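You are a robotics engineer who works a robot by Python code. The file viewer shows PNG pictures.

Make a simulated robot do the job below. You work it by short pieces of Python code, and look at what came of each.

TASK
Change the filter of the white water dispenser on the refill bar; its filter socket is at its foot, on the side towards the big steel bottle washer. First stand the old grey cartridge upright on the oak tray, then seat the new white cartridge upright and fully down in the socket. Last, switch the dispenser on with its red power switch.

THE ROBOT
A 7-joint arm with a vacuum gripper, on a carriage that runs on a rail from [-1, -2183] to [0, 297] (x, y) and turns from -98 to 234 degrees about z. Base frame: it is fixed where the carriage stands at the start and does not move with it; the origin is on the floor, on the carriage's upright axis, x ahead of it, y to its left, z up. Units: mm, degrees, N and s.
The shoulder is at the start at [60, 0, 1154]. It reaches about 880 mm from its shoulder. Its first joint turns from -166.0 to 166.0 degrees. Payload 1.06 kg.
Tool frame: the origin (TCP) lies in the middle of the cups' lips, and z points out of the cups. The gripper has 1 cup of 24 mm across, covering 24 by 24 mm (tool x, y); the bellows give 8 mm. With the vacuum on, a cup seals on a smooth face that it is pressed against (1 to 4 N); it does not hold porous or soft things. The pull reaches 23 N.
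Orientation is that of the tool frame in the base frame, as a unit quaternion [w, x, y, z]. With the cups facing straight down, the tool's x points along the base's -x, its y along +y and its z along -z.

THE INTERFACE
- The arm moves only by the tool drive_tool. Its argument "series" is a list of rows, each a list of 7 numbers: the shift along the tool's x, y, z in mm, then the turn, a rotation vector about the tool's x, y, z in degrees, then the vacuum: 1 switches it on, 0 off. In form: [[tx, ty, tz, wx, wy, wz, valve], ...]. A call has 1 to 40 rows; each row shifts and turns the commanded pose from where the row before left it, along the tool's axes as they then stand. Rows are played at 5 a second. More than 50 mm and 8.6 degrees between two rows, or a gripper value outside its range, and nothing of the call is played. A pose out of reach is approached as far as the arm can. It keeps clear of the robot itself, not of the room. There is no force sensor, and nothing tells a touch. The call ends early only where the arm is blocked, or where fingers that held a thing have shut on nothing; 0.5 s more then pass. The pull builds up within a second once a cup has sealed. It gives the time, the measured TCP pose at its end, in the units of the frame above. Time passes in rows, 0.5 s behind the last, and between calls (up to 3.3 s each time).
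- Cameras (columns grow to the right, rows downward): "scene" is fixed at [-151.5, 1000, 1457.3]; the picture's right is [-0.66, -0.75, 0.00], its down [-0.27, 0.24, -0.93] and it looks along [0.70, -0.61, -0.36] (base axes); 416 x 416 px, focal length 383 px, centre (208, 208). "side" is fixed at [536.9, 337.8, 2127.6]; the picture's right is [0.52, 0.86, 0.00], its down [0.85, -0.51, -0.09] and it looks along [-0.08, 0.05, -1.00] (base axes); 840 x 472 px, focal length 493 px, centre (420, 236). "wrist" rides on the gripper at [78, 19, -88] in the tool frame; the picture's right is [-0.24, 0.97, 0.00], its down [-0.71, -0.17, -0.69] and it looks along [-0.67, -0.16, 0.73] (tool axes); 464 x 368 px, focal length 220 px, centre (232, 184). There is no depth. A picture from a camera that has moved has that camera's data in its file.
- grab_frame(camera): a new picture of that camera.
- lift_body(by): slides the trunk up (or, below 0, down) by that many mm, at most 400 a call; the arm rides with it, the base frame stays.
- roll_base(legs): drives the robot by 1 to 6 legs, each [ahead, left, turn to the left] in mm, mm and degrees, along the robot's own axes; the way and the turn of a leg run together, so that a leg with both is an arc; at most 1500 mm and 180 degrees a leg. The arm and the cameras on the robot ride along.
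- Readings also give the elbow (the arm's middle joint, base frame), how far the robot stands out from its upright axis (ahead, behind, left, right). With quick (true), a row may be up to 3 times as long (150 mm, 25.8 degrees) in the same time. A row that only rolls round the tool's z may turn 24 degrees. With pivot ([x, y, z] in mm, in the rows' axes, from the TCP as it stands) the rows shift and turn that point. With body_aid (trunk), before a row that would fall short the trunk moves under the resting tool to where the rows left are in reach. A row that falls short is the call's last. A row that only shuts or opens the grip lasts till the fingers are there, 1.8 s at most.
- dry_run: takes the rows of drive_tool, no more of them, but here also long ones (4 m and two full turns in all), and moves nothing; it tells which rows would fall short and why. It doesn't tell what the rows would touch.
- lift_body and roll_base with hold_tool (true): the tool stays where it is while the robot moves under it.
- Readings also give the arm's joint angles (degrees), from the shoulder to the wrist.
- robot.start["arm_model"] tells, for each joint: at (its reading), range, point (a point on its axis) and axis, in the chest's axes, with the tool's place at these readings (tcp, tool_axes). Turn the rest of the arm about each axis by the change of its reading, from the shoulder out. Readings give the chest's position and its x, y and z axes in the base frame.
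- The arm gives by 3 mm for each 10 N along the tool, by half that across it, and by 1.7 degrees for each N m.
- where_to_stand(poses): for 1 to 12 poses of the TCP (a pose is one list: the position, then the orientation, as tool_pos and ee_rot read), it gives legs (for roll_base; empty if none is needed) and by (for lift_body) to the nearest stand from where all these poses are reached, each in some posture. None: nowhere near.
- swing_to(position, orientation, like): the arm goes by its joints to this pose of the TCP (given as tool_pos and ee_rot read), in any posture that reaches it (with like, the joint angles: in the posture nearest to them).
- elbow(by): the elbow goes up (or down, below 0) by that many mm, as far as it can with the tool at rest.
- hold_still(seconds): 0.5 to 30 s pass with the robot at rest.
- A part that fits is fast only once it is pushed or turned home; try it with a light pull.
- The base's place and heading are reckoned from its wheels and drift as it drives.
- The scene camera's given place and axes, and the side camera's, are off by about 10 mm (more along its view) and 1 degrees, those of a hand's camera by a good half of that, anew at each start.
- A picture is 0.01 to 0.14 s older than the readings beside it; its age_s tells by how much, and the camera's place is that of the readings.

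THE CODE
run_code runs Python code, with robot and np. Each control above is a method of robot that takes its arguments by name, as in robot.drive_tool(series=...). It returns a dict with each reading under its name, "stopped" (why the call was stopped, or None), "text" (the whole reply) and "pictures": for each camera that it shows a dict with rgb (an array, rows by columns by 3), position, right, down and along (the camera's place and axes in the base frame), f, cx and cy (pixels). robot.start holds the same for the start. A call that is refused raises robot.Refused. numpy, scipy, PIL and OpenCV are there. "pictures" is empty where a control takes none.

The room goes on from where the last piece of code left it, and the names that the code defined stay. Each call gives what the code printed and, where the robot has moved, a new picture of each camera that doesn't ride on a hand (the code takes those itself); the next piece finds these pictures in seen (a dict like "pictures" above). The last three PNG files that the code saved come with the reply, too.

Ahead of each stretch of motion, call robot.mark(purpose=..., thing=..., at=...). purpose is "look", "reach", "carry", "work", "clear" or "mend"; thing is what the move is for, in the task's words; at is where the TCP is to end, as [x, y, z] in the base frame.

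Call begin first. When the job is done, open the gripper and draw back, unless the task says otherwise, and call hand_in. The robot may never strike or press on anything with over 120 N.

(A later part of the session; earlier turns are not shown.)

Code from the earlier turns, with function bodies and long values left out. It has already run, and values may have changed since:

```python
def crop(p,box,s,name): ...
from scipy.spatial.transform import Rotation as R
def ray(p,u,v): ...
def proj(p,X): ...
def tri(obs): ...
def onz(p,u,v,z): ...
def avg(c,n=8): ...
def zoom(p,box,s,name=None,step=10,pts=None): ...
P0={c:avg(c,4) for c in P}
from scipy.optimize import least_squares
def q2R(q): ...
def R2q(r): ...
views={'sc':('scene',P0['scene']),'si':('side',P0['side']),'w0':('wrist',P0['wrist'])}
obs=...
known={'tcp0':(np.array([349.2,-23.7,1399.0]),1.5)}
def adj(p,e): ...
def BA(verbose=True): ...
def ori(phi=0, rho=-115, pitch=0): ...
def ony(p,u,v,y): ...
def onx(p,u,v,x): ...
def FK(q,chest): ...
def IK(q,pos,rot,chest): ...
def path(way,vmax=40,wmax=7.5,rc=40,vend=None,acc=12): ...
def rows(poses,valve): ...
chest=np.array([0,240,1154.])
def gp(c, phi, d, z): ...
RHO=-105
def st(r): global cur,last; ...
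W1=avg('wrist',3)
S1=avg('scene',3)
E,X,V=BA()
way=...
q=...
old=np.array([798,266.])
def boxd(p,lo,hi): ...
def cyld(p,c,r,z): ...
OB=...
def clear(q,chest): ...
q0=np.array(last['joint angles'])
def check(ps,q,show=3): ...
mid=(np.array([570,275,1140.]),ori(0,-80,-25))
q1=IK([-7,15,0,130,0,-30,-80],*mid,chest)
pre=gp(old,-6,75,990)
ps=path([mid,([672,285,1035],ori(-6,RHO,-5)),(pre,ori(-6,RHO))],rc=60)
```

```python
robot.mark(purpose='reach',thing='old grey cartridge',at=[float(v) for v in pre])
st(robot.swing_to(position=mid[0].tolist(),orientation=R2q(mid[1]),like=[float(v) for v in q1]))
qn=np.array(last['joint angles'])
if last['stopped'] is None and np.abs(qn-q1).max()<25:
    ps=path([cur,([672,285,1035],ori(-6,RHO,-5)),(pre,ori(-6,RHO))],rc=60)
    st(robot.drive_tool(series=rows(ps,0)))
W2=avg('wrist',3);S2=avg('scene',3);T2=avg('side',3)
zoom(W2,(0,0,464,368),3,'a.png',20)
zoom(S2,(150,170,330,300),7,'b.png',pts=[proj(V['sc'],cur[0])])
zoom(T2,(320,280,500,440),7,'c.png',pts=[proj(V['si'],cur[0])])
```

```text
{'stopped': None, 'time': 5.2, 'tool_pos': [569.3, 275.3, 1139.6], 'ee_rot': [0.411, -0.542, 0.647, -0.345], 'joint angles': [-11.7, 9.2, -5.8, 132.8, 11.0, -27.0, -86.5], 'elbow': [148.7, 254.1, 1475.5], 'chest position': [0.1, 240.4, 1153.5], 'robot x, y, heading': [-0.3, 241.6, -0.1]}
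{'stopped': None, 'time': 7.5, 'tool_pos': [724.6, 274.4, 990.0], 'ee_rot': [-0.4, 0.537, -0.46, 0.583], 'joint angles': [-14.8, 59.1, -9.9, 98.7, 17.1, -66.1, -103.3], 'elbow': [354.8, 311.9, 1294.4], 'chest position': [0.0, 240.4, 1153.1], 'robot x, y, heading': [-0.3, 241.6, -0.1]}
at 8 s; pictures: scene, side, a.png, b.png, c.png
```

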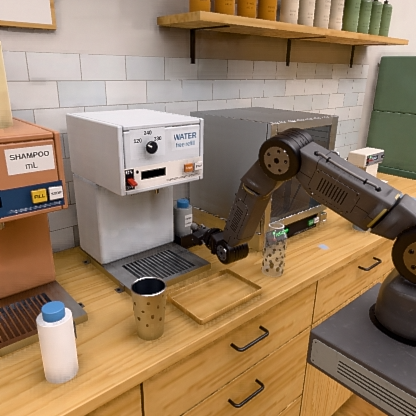

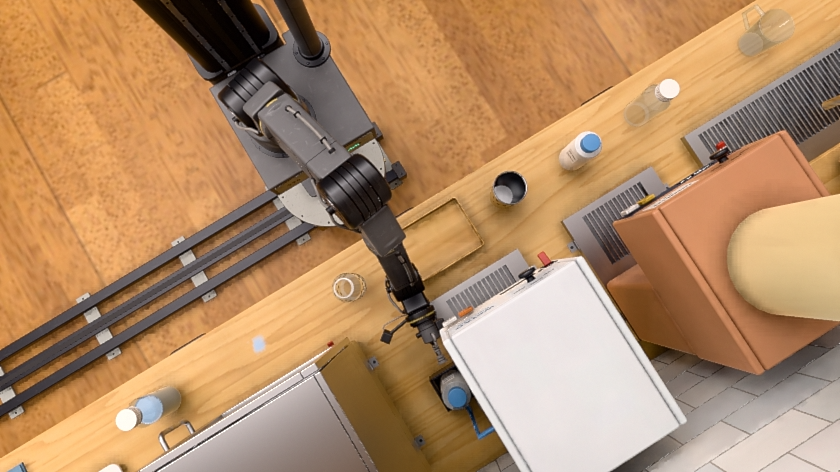

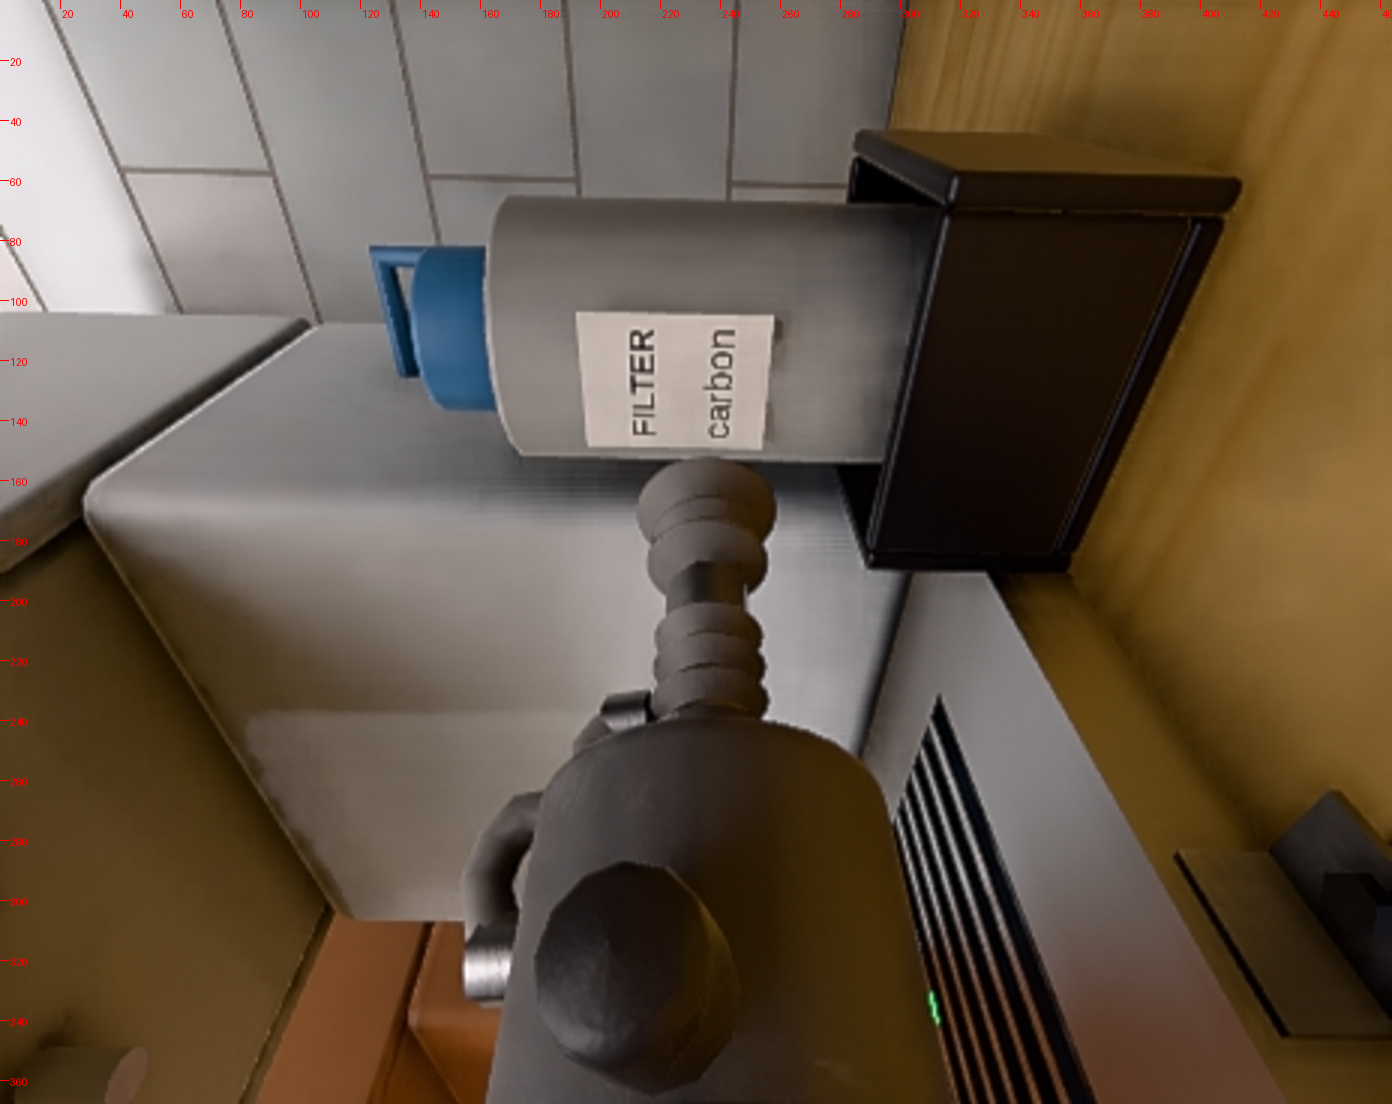

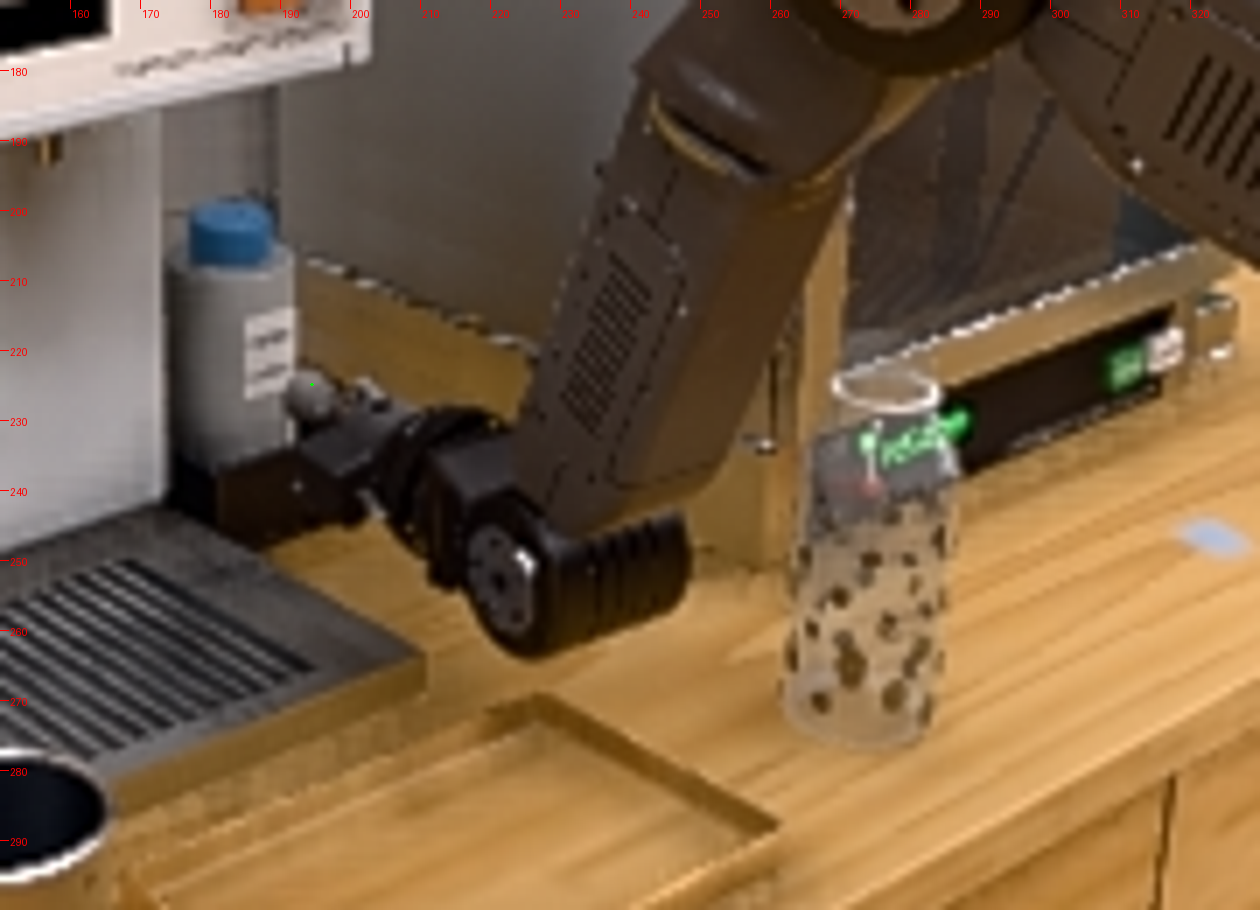

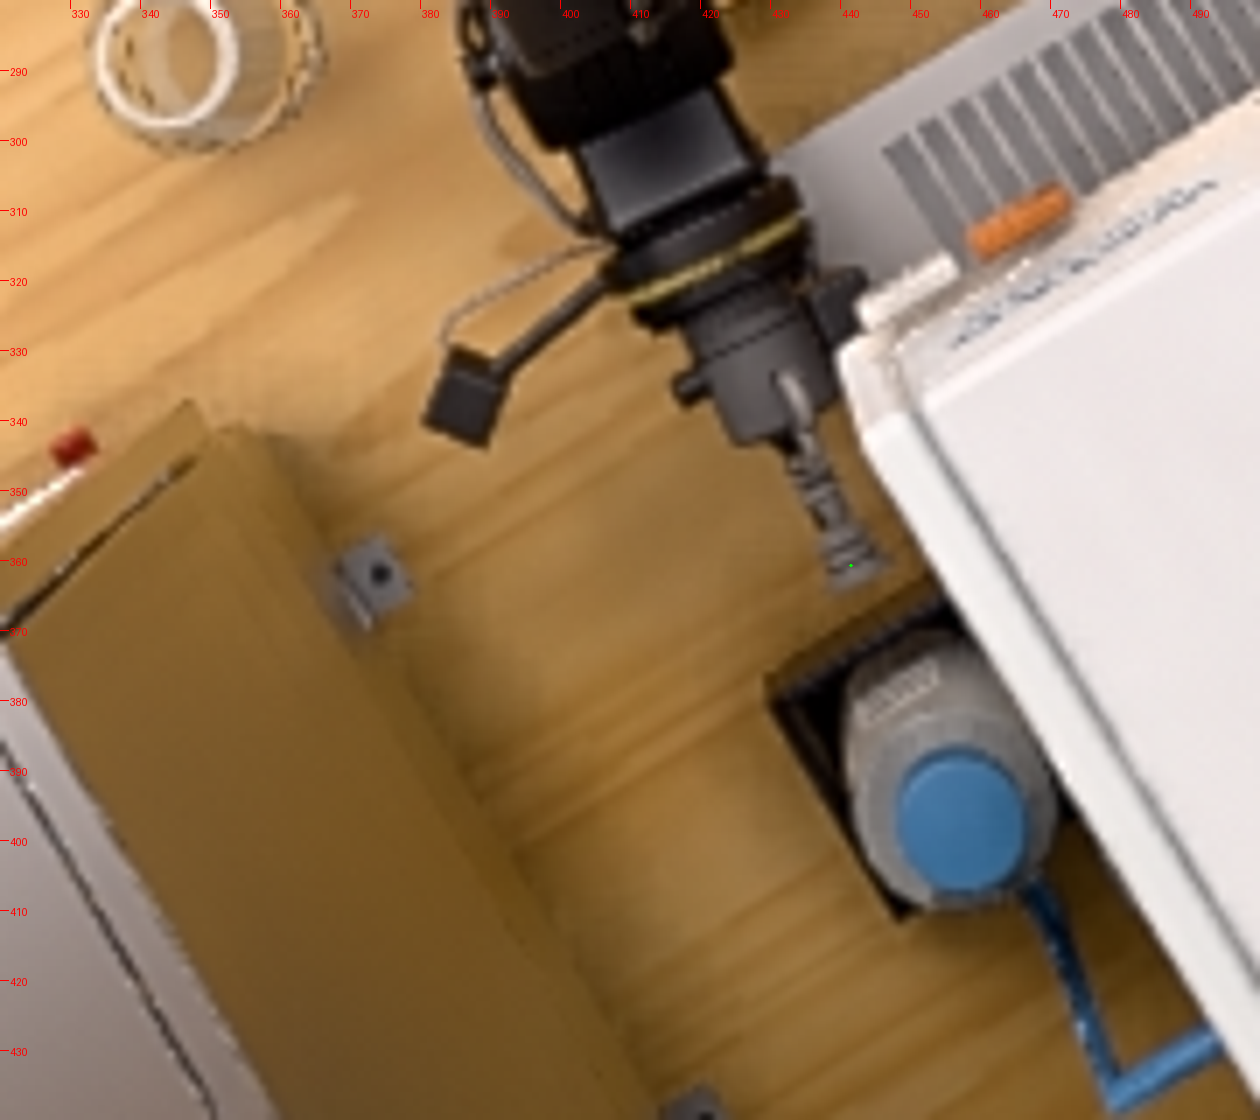

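```python
cur2=cur
for p,(tp,tq) in [(P0['wrist'],(robot.start['tool_pos'],q2R(robot.start['ee_rot']))),(W2,cur)]:
    print(tq.inv().apply(p['position']-np.array(tp)).round(1),tq.inv().apply(p['along']).round(4),tq.inv().apply(p['right']).round(4))
views['w2']=('wrist',W2)
obs['tcp1']={'sc':(320.3,101.8)};known['tcp1']=(np.array([349.1,215,1399.5]),1.0)
obs['tcp2']={'sc':(194.0,225.5),'si':(442.6,362.0),'w2':(235.6,170.8)};known['tcp2']=(cur[0].copy(),0.7)
obs['labTL']={'sc':(185.0,215.2),'w0':(371.3,175.0),'w2':(196,148.5)}
obs['labTR']={'sc':(192.2,213.8),'w0':(359.5,177.0),'w2':(192,103.8)}
obs['labBL']={'sc':(185.0,227.0),'w0':(365,165.8),'w2':(254,149.7)}
obs['labBR']={'sc':(192.3,224.8),'w0':(354.3,168),'w2':(258.2,105.2)}
obs['pipe']['w2']=(125.5,84.5)
obs['soFRb']['w2']=(415,60);obs['soFR']['w2']=(317,58);obs['soFL']['w2']=(288,190)
obs['soBR']={'si':(448.5,412),'w2':(284.5,43)}
del obs['soFR']['w1']
E,X,V=BA()
th=np.linspace(0,2*np.pi,60)
lip=cur[0]+cur[1].apply(np.c_[12*np.cos(th),12*np.sin(th),0*th])
circ=lambda c,r,z:np.c_[c[0]+r*np.cos(th),c[1]+r*np.sin(th),0*th+z]
pts=np.r_[lip,circ(X['oldcap'],32,1032),circ(X['oldcap'],20,X['oldcap'][2]),circ(X['oldcap'],32,950)]
zoom(V['w2'],(110,30,420,210),5,'a.png',pts=proj(V['w2'],pts))
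```

```text
[ 78.4  18.5 -89.5] [-0.6668 -0.1599  0.7279] [-2.325e-01  9.727e-01  7.000e-04]
[ 79.1  18.6 -87.5] [-0.6652 -0.1631  0.7287] [-2.373e-01  9.714e-01  8.000e-04]
scene [ 3.67 -8.4  -2.66  0.99  0.46 -0.78]
side [-6.32  3.51  9.44 -0.33  0.04  0.47]
wrist [-1.01  6.54  2.14  0.44 -0.06  0.08]
oldcap [ 793.9  264.8 1054.6] {'sc': (-0.2, 0.2), 'si': (-0.1, -0.1), 'w0': (-0.0, -0.4), 'w1': (-0.0, 0.8)}
newcap [ 482.1  809.3 1048.8] {'sc': (0.1, 0.0), 'si': (0.1, -0.0)}
glass [ 471.3  178.3 1049.1] {'sc': (-0.1, -0.3), 'si': (0.3, 0.4), 'w0': (0.1, -0.1), 'w1': (-0.3, -0.4)}
cup [ 471.8  609.5 1018.7] {'sc': (0.2, 0.0), 'si': (0.2, 0.0)}
trA [549.7 291.  914.9] {'sc': (-0.2, -0.3), 'si': (-0.1, 0.1), 'w0': (-0.7, -0.5), 'w1': (1.0, 0.1)}
trB [414.4 290.5 914.7] {'sc': (0.6, 0.5), 'si': (-0.4, -0.0), 'w0': (0.4, 0.7), 'w1': (0.2, 0.0)}
trC [413.9 506.8 914.1] {'sc': (-0.2, -1.1), 'si': (0.4, -0.4), 'w1': (-0.4, -0.3)}
trD [548.3 508.7 915.3] {'sc': (-0.1, 0.2), 'si': (0.6, -0.2), 'w1': (-1.0, -0.3)}
drip [603.2 308.4 917.7] {'sc': (-0.0, 0.2), 'si': (-0.1, 0.6), 'w0': (1.1, 0.2), 'w1': (-0.8, -0.5)}
patch [471.3 -89.7 899.9] {'sc': (0.2, -0.1), 'si': (0.1, 0.3), 'w0': (0.2, -0.1), 'w1': (0.0, -0.1)}
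bolt1 [669.7 297.9 903.6] {'si': (0.1, -0.2), 'w0': (0.4, -0.0), 'w1': (-0.6, 0.3)}
bolt2 [652.3 128.3 903.8] {'sc': (-0.3, 0.3), 'si': (-0.3, -0.3), 'w1': (-0.1, 0.5)}
bolt3 [869.4 128.6 903.8] {'sc': (-0.2, -0.1), 'si': (-0.1, -0.0)}
bolt4 [669.9 687.8 904. ] {'sc': (-0.2, 0.1), 'si': (-0.1, -0.1), 'w1': (-0.2, 0.0)}
dFL [ 642.1  564.7 1340. ] {'sc': (-0.9, -0.1), 'si': (-0.6, 0.0)}
dFR [ 642.9  308.6 1339.6] {'sc': (0.2, -0.2), 'si': (0.1, 0.0)}
dBL [ 939.6  563.9 1339.9] {'sc': (0.4, 0.2), 'si': (0.2, -0.0)}
sw [ 616.4  544.1 1203.6] {'sc': (0.1, 0.0), 'si': (0.1, 0.0)}
led [ 347.8   -3.5 1475.2] {'sc': (0.3, -0.1), 'si': (0.1, 0.1)}
wj [ 347.3   12.8 1597.6] {'sc': (0.3, -0.1), 'si': (0.1, 0.1)}
tcp0 [ 348.6  -23.3 1399.6] {'sc': (-0.4, 0.4), 'si': (-0.2, 0.1)}
soFR [752.8 223.8 950.1] {'sc': (0.4, -0.2), 'si': (-0.1, 0.3), 'w0': (0.3, 0.1), 'w2': (0.1, 0.1)}
soFL [750.3 306.  951.1] {'sc': (0.3, -0.2), 'w0': (0.9, -0.1), 'w2': (0.1, -0.1)}
soFRb [753.9 223.8 899.8] {'sc': (0.0, 0.2), 'si': (0.3, 0.0), 'w0': (-0.2, -0.6), 'w1': (-0.6, -0.2), 'w2': (-0.1, -0.0)}
grA [620.2 353.8 919.9] {'sc': (0.5, 0.1), 'si': (0.3, 0.1), 'w0': (0.2, 0.4), 'w1': (-0.1, -0.3)}
washFL [ 568.1  116.6 1319.2] {'sc': (-1.1, 0.1), 'si': (-0.3, -0.4), 'w0': (-0.2, 0.2)}
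knob [ 623.3  488.4 1285. ] {'sc': (0.3, 0.1), 'si': (0.2, 0.0)}
pipe [ 870.9  264.8 1102.1] {'si': (-0.2, -0.5), 'w0': (0.2, 0.6), 'w1': (-0.3, 0.5), 'w2': (0.2, -0.0)}
tcp1 [ 349.3  215.1 1399.4] {'sc': (0.2, -0.1)}
tcp2 [725.  274.  990.1] {'sc': (-0.1, 0.5), 'si': (-0.3, -0.1), 'w2': (-0.1, 0.2)}
labTL [ 763.2  281.  1016.7] {'sc': (-0.2, 0.2), 'w0': (-0.0, -0.2), 'w2': (-0.1, -0.0)}
labTR [ 762.9  250.5 1016.6] {'sc': (-0.1, -0.5), 'w0': (0.4, -0.4), 'w2': (0.1, -0.1)}
labBL [762.5 280.8 976.5] {'sc': (0.0, -0.2), 'w0': (-0.0, 0.1), 'w2': (0.0, 0.0)}
labBR [762.8 250.6 976.4] {'sc': (-0.2, -0.2), 'w0': (-0.1, -0.2), 'w2': (-0.0, 0.0)}
soBR [835.8 223.2 950.5] {'si': (-0.4, 0.3), 'w2': (0.0, 0.1)}
at 8 s; pictures: a.png
```

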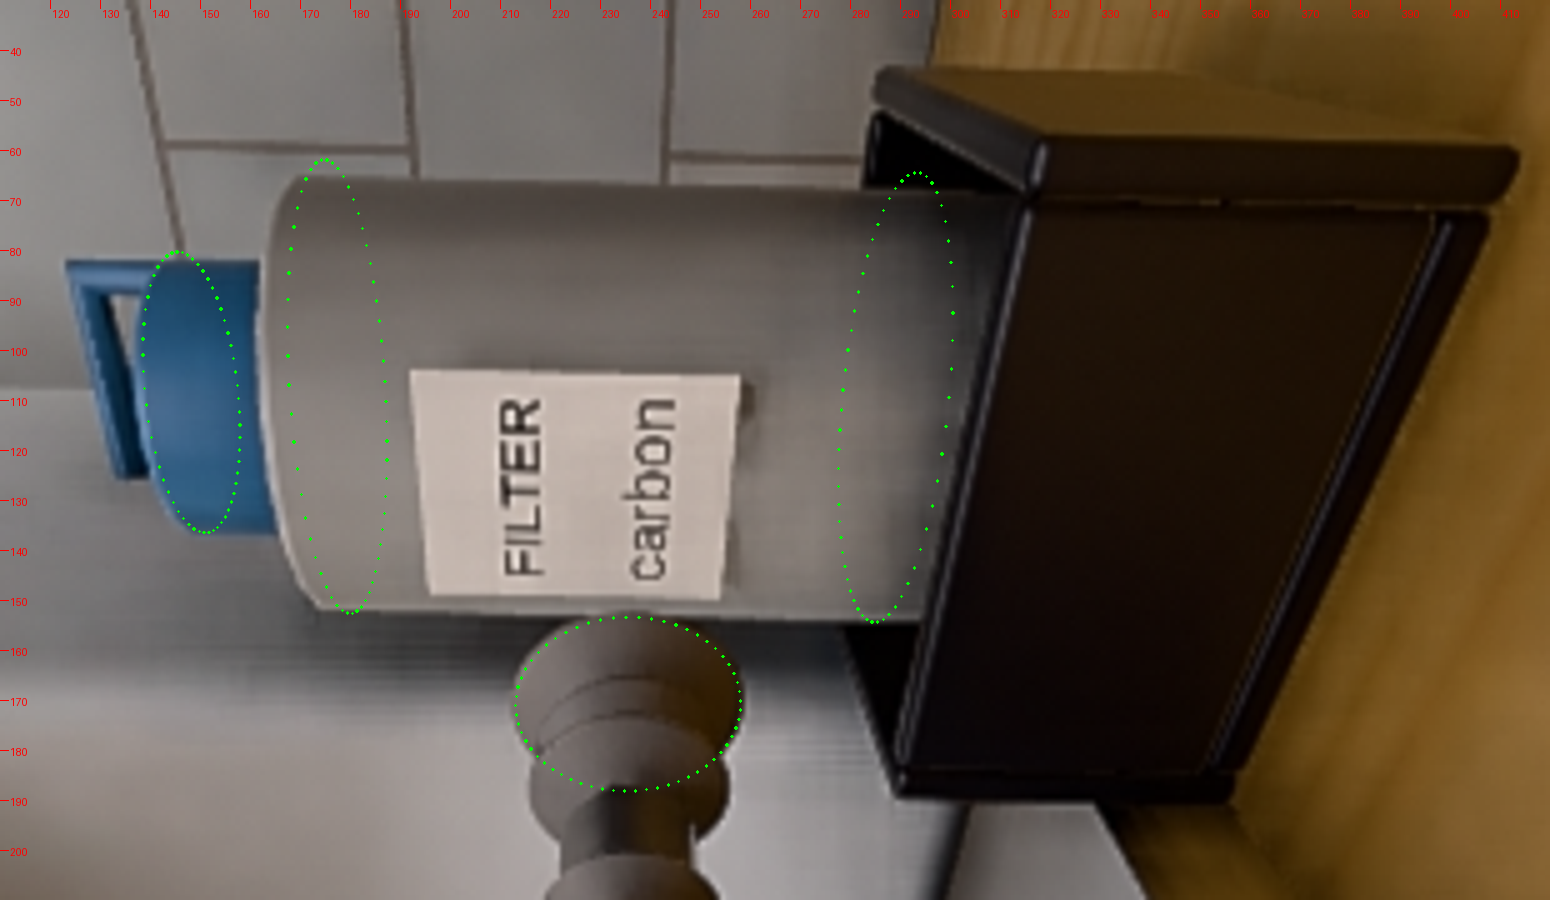

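```python
old=np.array([793.8,265.6]);sock=np.array([794.2,265.3])
cmd=((pre+np.array([0.7,-0.3,0.4])+cur[0])/2,ori(-6,RHO))
print('ori err',np.degrees((cur[1]*cmd[1].inv()).as_rotvec()).round(2))
def go(way,valve,extra=0,**k):
    global cmd
    ps=path([cmd]+way,**k);rw=rows(ps,valve)+[[0,0,0,0,0,0,valve]]*extra
    r=robot.drive_tool(series=rw);st(r)
    cmd=ps[-1] if r['stopped'] is None else cur
    print(len(rw),'rows; err',(cur[0]-ps[-1][0]).round(1),np.degrees((cur[1]*ps[-1][1].inv()).as_rotvec()).round(2))
    return r
def shots():
    global W,S,T
    W=adj(avg('wrist',3),E['wrist']);S=adj(avg('scene',3),E['scene']);T=adj(avg('side',3),E['side'])
def cart_pts(c,z0,r=31):
    return np.r_[circ(c,r,z0+130),circ(c,20,z0+149.5),circ(c,r,z0+44),circ(c,r,z0)]
g=gp(old,-6,28,994)
robot.mark(purpose='reach',thing='old grey cartridge',at=g.tolist())
r=go([(gp(old,-6,45,994),ori(-6,RHO)),(g,ori(-6,RHO))],1,extra=3,vmax=12,acc=4,vend=1.5)
print(r['text'])
shots();W3=W
zoom(W,(110,30,420,260),4,'a.png',pts=proj(W,cart_pts(old,906)))
zoom(T,(410,340,490,420),12,'b.png',pts=proj(T,circ(old,20,1055)))
```

```text
ori err [ 0.04  0.   -0.13]
{'stopped': None, 'time': 9.4, 'tool_pos': [764.2, 269.1, 994.8], 'ee_rot': [-0.4, 0.537, -0.46, 0.583], 'joint angles': [-13.7, 62.0, -10.5, 89.5, 16.9, -59.9, -104.0], 'elbow': [362.1, 308.1, 1277.1], 'chest position': [0.0, 240.4, 1153.1], 'robot x, y, heading': [-0.3, 241.6, -0.1]}
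9 rows; err [-1.8  0.6  0.8] [ 0.04  0.   -0.13]
time: 9.4
tool_pos: [764.2, 269.1, 994.8]
ee_rot: [-0.4, 0.537, -0.46, 0.583]
joint angles: [-13.7, 62.0, -10.5, 89.5, 16.9, -59.9, -104.0]
elbow: [362.1, 308.1, 1277.1]
joints allow a turn about the tool's z of: [360.0, -160.0]
trunk travel left (down, up): [-561.0, 29.0]
robot x, y, heading: [-0.3, 241.6, -0.1]
stands out: [766.0, 223.0, 267.0, 2633.0]
chest position: [0.0, 240.4, 1153.1]
chest axes: [[1.0, -0.0015, 0.0001], [0.0015, 1.0, 0.0], [-0.0001, 0.0, 1.0]]
at 9 s; pictures: scene, side, a.png, b.png
```

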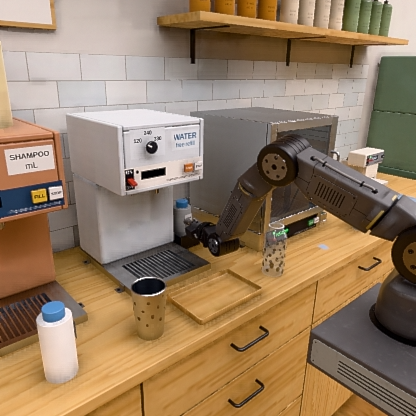

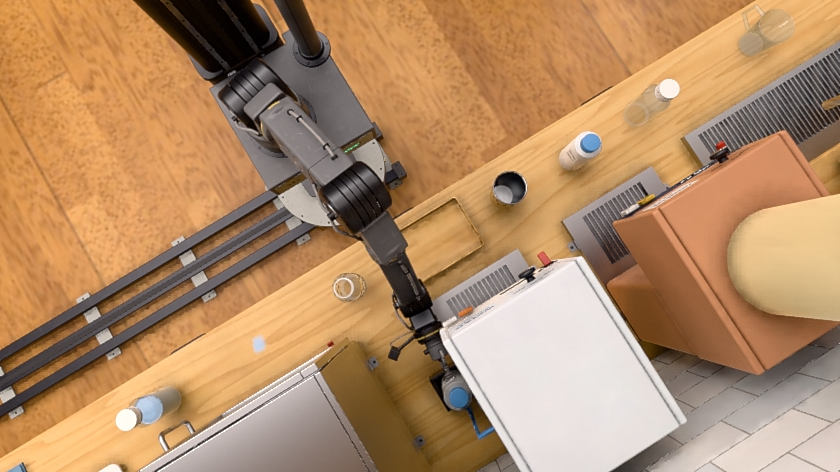

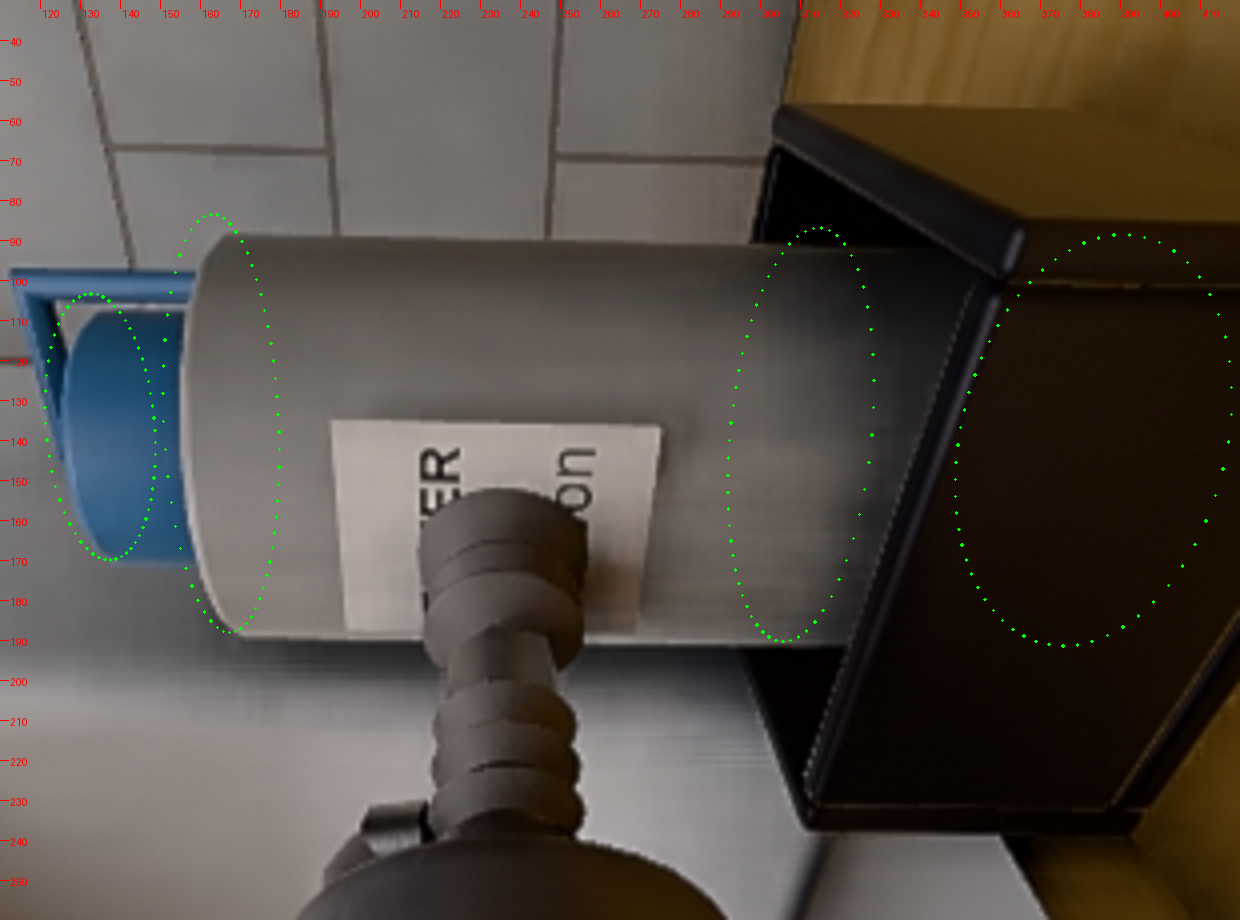

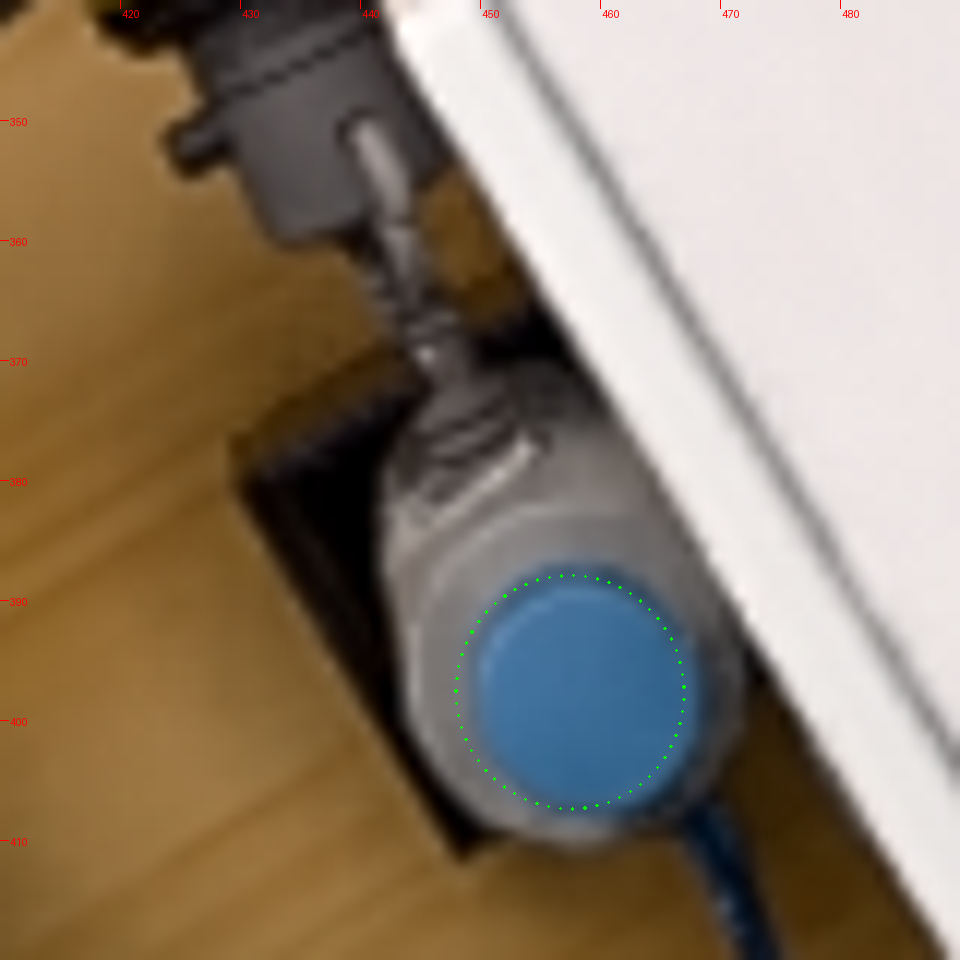

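```python
# wrist camera fixed in the tool frame (from the fitted close view)
Wc={k:V['w2'][k] for k in('f','cx','cy')}
Wc['position']=cur2[1].inv().apply(V['w2']['position']-X['tcp2'])
for k in('right','down','along'):Wc[k]=cur2[1].inv().apply(V['w2'][k])
print(Wc)
def wcam(img,pose):
    p=dict(Wc);p['rgb']=img['rgb'];p['position']=pose[0]+pose[1].apply(Wc['position'])
    for k in('right','down','along'):p[k]=pose[1].apply(Wc[k])
    return p
from scipy.ndimage import map_coordinates,gaussian_filter
def edge_v(img,u,v,w=4):
    g=gaussian_filter(img['rgb'].astype(float),(0.5,1.0,0));vs=np.arange(v-w,v+w+.01,0.1)
    pr=np.array([map_coordinates(g[...,c],[vs-.5,0*vs+u-.5],order=3) for c in range(3)])
    return vs[np.argmax(np.linalg.norm(np.gradient(pr,axis=1),axis=0))]
def cylfit(p,e1,e2,r):
    # two silhouette lines -> axis
    ns=[]
    for e in(e1,e2):
        D=np.array([ray(p,u,v)[1] for u,v in e]);ns.append(np.linalg.svd(D)[2][2])
    mid=np.mean([ray(p,u,v)[1] for u,v in list(e1)+list(e2)],0)
    ns=[n*np.sign(n@mid) for n in ns];a=np.cross(*ns);a/=np.linalg.norm(a);a*=np.sign(a[2])
    c=p['position']+np.linalg.solve(np.array([ns[0],ns[1],a]),[r,r,0])
    return c,a
def at_z(c,a,z):return c+a*(z-c[2])/a[2]
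def edges(img,u0,v0,u1,v1,us,w=3):return [(u,edge_v(img,u,v0+(v1-v0)*(u-u0)/(u1-u0),w)) for u in us]
for rr in(30,31):
    p=wcam(W2,(X['tcp2'],cur2[1]));c,a=cylfit(p,edges(W2,175,65,280,68,range(176,281,8)),edges(W2,180,152,270,154,[180,186,192,198,204,262,268,274]),rr);print('before',rr,at_z(c,a,995).round(1),np.degrees(a[:2]).round(1))
    p=wcam(W3,cur);c,a=cylfit(p,edges(W3,172,88.5,295,91,range(172,296,8)),edges(W3,172,189,290,191,[172,178,184,190,276,282,288]),rr);print('now',rr,at_z(c,a,995).round(1),np.degrees(a[:2]).round(1),'rel',R.from_euler('z',6,degrees=True).apply(at_z(c,a,995)-cur[0]).round(1))
print(proj(p,[X['soFR'],X['soFL'],X['soBR']]))
def labfit(p,uv,x0):
    def f(x):
        L=R.from_rotvec(np.radians(x[3:])).apply([[0,15.1,20.1],[0,-15.1,20.1],[0,15.1,-20.1],[0,-15.1,-20.1]])+x[:3]
        return (proj(p,L)-uv).ravel()
    s=least_squares(f,x0);return s.x.round(1),s.fun.round(1)
print(labfit(p,np.array([(196.3,187),(192.8,134.8),(268.6,188),(275.3,136.6)]),[765,266,996,0,0,0]))
zoom(W3,(190,130,280,215),10,'a.png');zoom(W2,(190,130,280,215),10,'b.png')
```

```text
{'f': 219.5, 'cx': 232.0, 'cy': 184.0, 'position': array([ 72.95111446,  16.06447205, -90.92623168]), 'right': array([-2.39081045e-01,  9.70999433e-01,  5.96132661e-04]), 'down': array([-0.71267275, -0.17505838, -0.67930267]), 'along': array([-0.65949815, -0.16283324,  0.73385798])}
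before 30 [789.3 264.2 995. ] [1.  0.1]
now 30 [791.2 265.4 995. ] [ 0.1 -0. ] rel [27.2 -0.8  0.2]
before 31 [794.7 266.  995. ] [1.  0.1]
now 31 [795.4 267.4 995. ] [ 0.1 -0. ] rel [31.2  1.6  0.2]
[[359.26139014  87.80781806]
 [308.49143317 237.78580232]
 [301.58582329  56.72531579]]
(array([ 7.642e+02,  2.644e+02,  9.961e+02,  4.000e-01, -5.000e-01,
        4.200e+00]), array([ 0.2,  0. , -0.1, -0. , -0.3,  0.1,  0.1, -0.1]))
at 9 s; pictures: a.png, b.png
```

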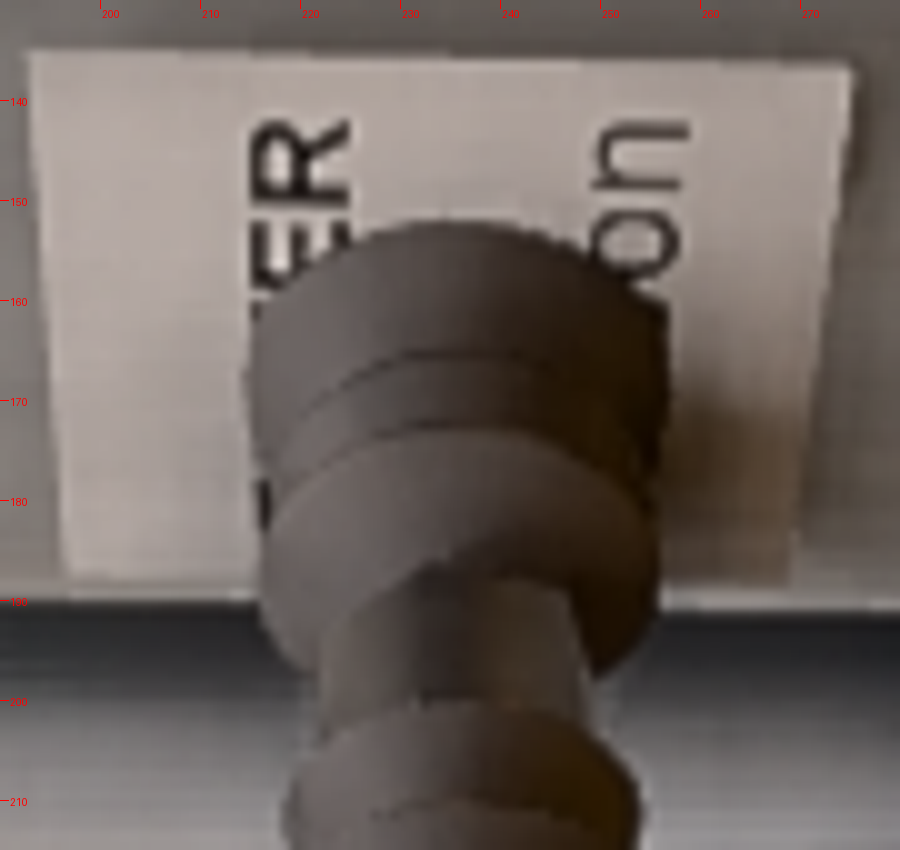

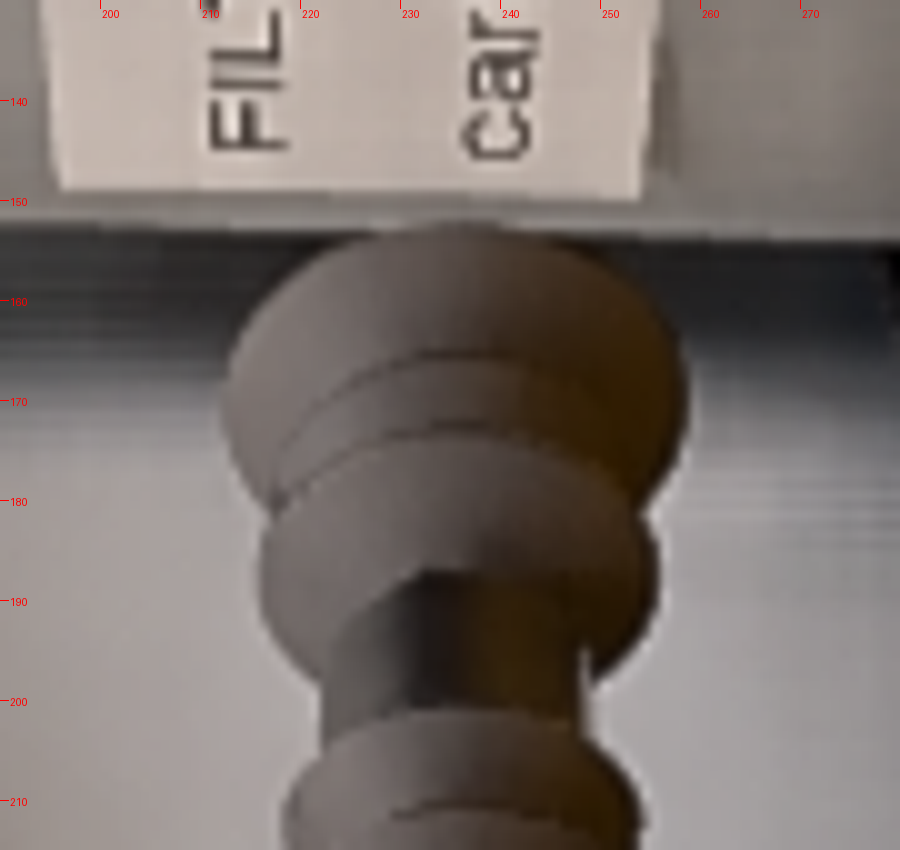

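```python
g0=cmd
robot.mark(purpose='carry',thing='old grey cartridge',at=(g0[0]+[0,0,14]).tolist())
r=go([(g0[0]+[0,0,14],g0[1])],1,vmax=8,acc=4)
shots();W4=W;p=wcam(W,cur)
zoom(p,(110,30,420,260),4,'a.png')
zoom(S,(160,180,220,260),12,'b.png',pts=proj(S,circ(old,20,1055)))
```

```text
{'stopped': None, 'time': 10.4, 'tool_pos': [765.7, 269.2, 1009.2], 'ee_rot': [-0.4, 0.537, -0.46, 0.583], 'joint angles': [-13.8, 60.1, -10.8, 90.4, 16.7, -58.7, -104.1], 'elbow': [357.3, 307.1, 1286.5], 'chest position': [0.1, 240.4, 1153.0], 'robot x, y, heading': [-0.3, 241.6, -0.1]}
3 rows; err [-0.3  0.7  1.2] [ 0.04  0.   -0.13]
at 10 s; pictures: scene, side, a.png, b.png
```

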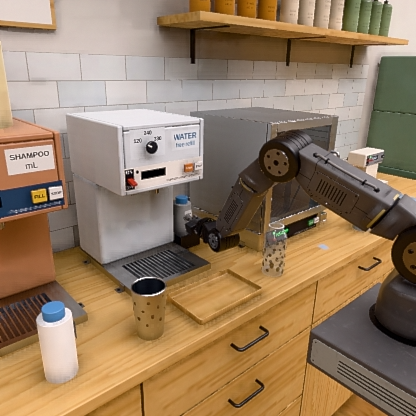

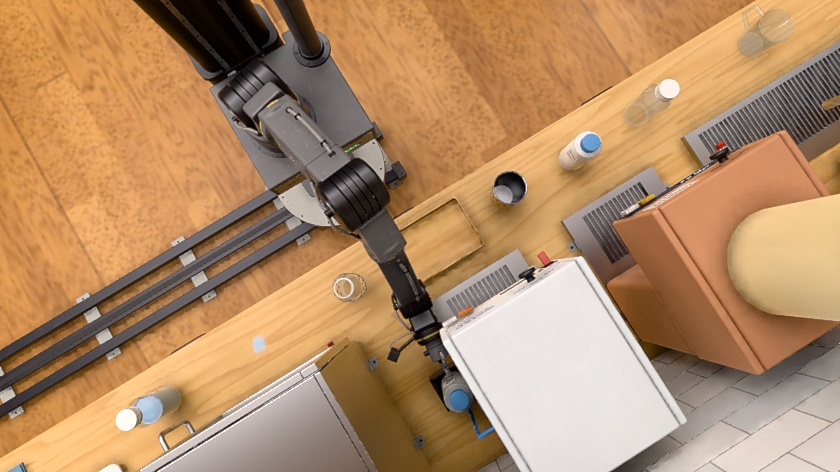

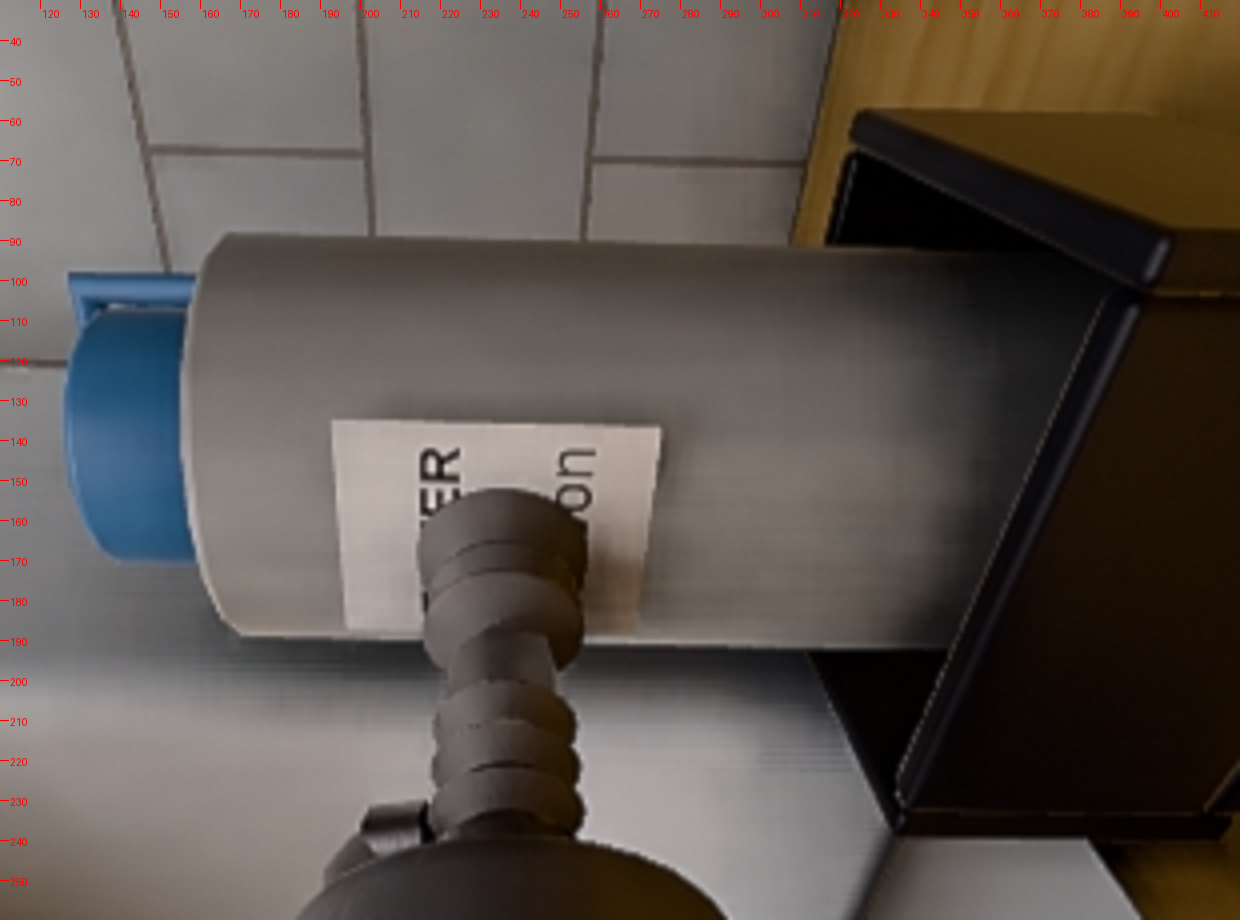

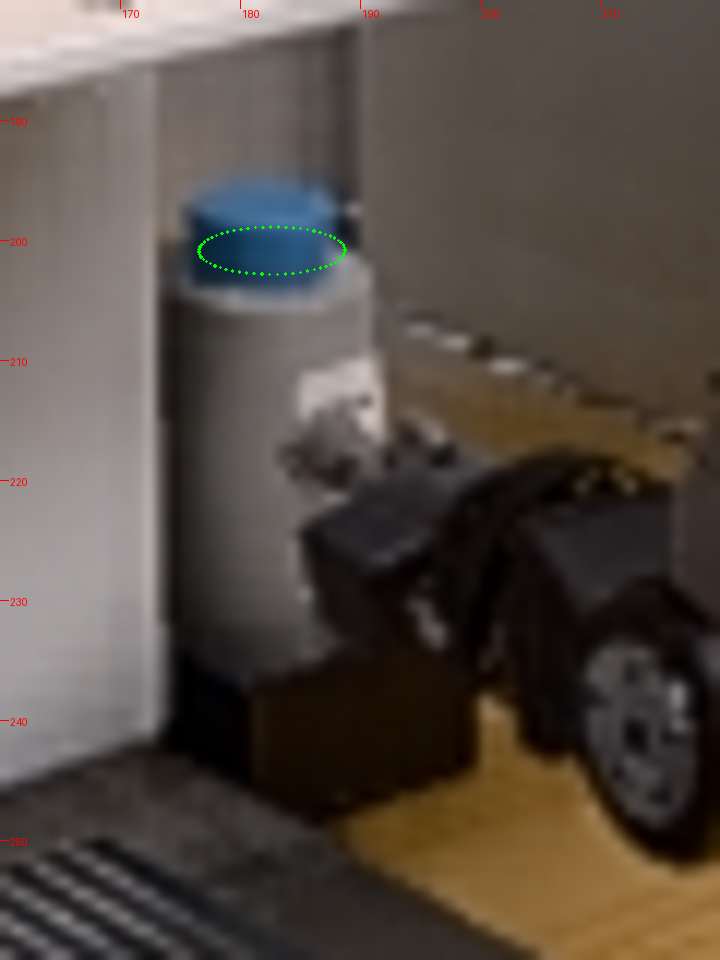

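```python
tray=np.array([486,404.]);O=ori(-6,RHO)
way=[(g0[0]+[0,0,82],O),(gp(old,-6,115,1076),O),(gp(tray,-6,30,1050),O),(gp(tray,-6,30,1008),O)]
ps=path([cmd]+way,vmax=32,acc=8,rc=[20,40,30])
check(ps,np.array(last['joint angles']),2)
d=robot.dry_run(series=rows(ps,1))['text'];print(d)
if d.startswith('every'):
    robot.mark(purpose='carry',thing='old grey cartridge',at=gp(tray,-6,30,994).tolist())
    r=go(way,1,vmax=32,acc=8,rc=[20,40,30])
    shots();W5=W;cur5=cur;p=wcam(W,cur)
    zoom(p,(0,0,464,368),3,'a.png',20)
    zoom(S,(150,190,300,330),8,'b.png')
    zoom(T,(410,340,490,420),12,'c.png',pts=proj(T,circ(sock,35,950)))
```

```text
[ 766.  269. 1008.] [ -14.   60.  -11.   90.   16.  -59. -104.] {'washer': 50, 'counter': 48, 'col': 39}
  [ 766.  269. 1031.] [ -14.   57.  -11.   92.   16.  -57. -104.] {'washer': 50, 'col': 39}
  [ 749.  270. 1076.] [ -15.   49.  -12.   98.   16.  -56. -105.] {}
  [ 687.  280. 1075.] [ -18.   43.  -11.  112.   17.  -64. -105.] {'glass': 45}
  [ 631.  306. 1070.] [ -22.   40.   -9.  122.   22.  -71. -106.] {'glass': 25}
  [ 576.  337. 1064.] [ -26.   37.   -6.  130.   28.  -77. -107.] {'glass': 29}
  [ 522.  369. 1058.] [ -31.   37.   -2.  137.   36.  -84. -108.] {}
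  [ 469.  400. 1049.] [ -37.   37.    3.  141.   46.  -90. -108.] {}
  [ 456.  407. 1016.] [ -39.   45.    4.  139.   48.  -95. -104.] {'plat': 42}
  [ 456.  407. 1008.] [ -39.   46.    4.  138.   48.  -95. -104.] {'plat': 38}
{'head': 57, 'washer': 50, 'glass': 21, 'cup': 126, 'counter': 48, 'plat': 38, 'shampoo': 338, 'col': 39}
every row is in reach
{'stopped': None, 'time': 14.2, 'tool_pos': [455.3, 406.2, 1007.8], 'ee_rot': [-0.4, 0.537, -0.46, 0.583], 'joint angles': [-37.6, 46.3, 5.4, 138.6, 47.7, -96.1, -104.0], 'elbow': [266.8, 402.9, 1358.7], 'chest position': [0.1, 240.4, 1153.7], 'robot x, y, heading': [-0.3, 241.6, -0.1]}
17 rows; err [-0.9 -0.9 -0.2] [ 0.04  0.   -0.13]
at 14 s; pictures: scene, side, a.png, b.png, c.png
```

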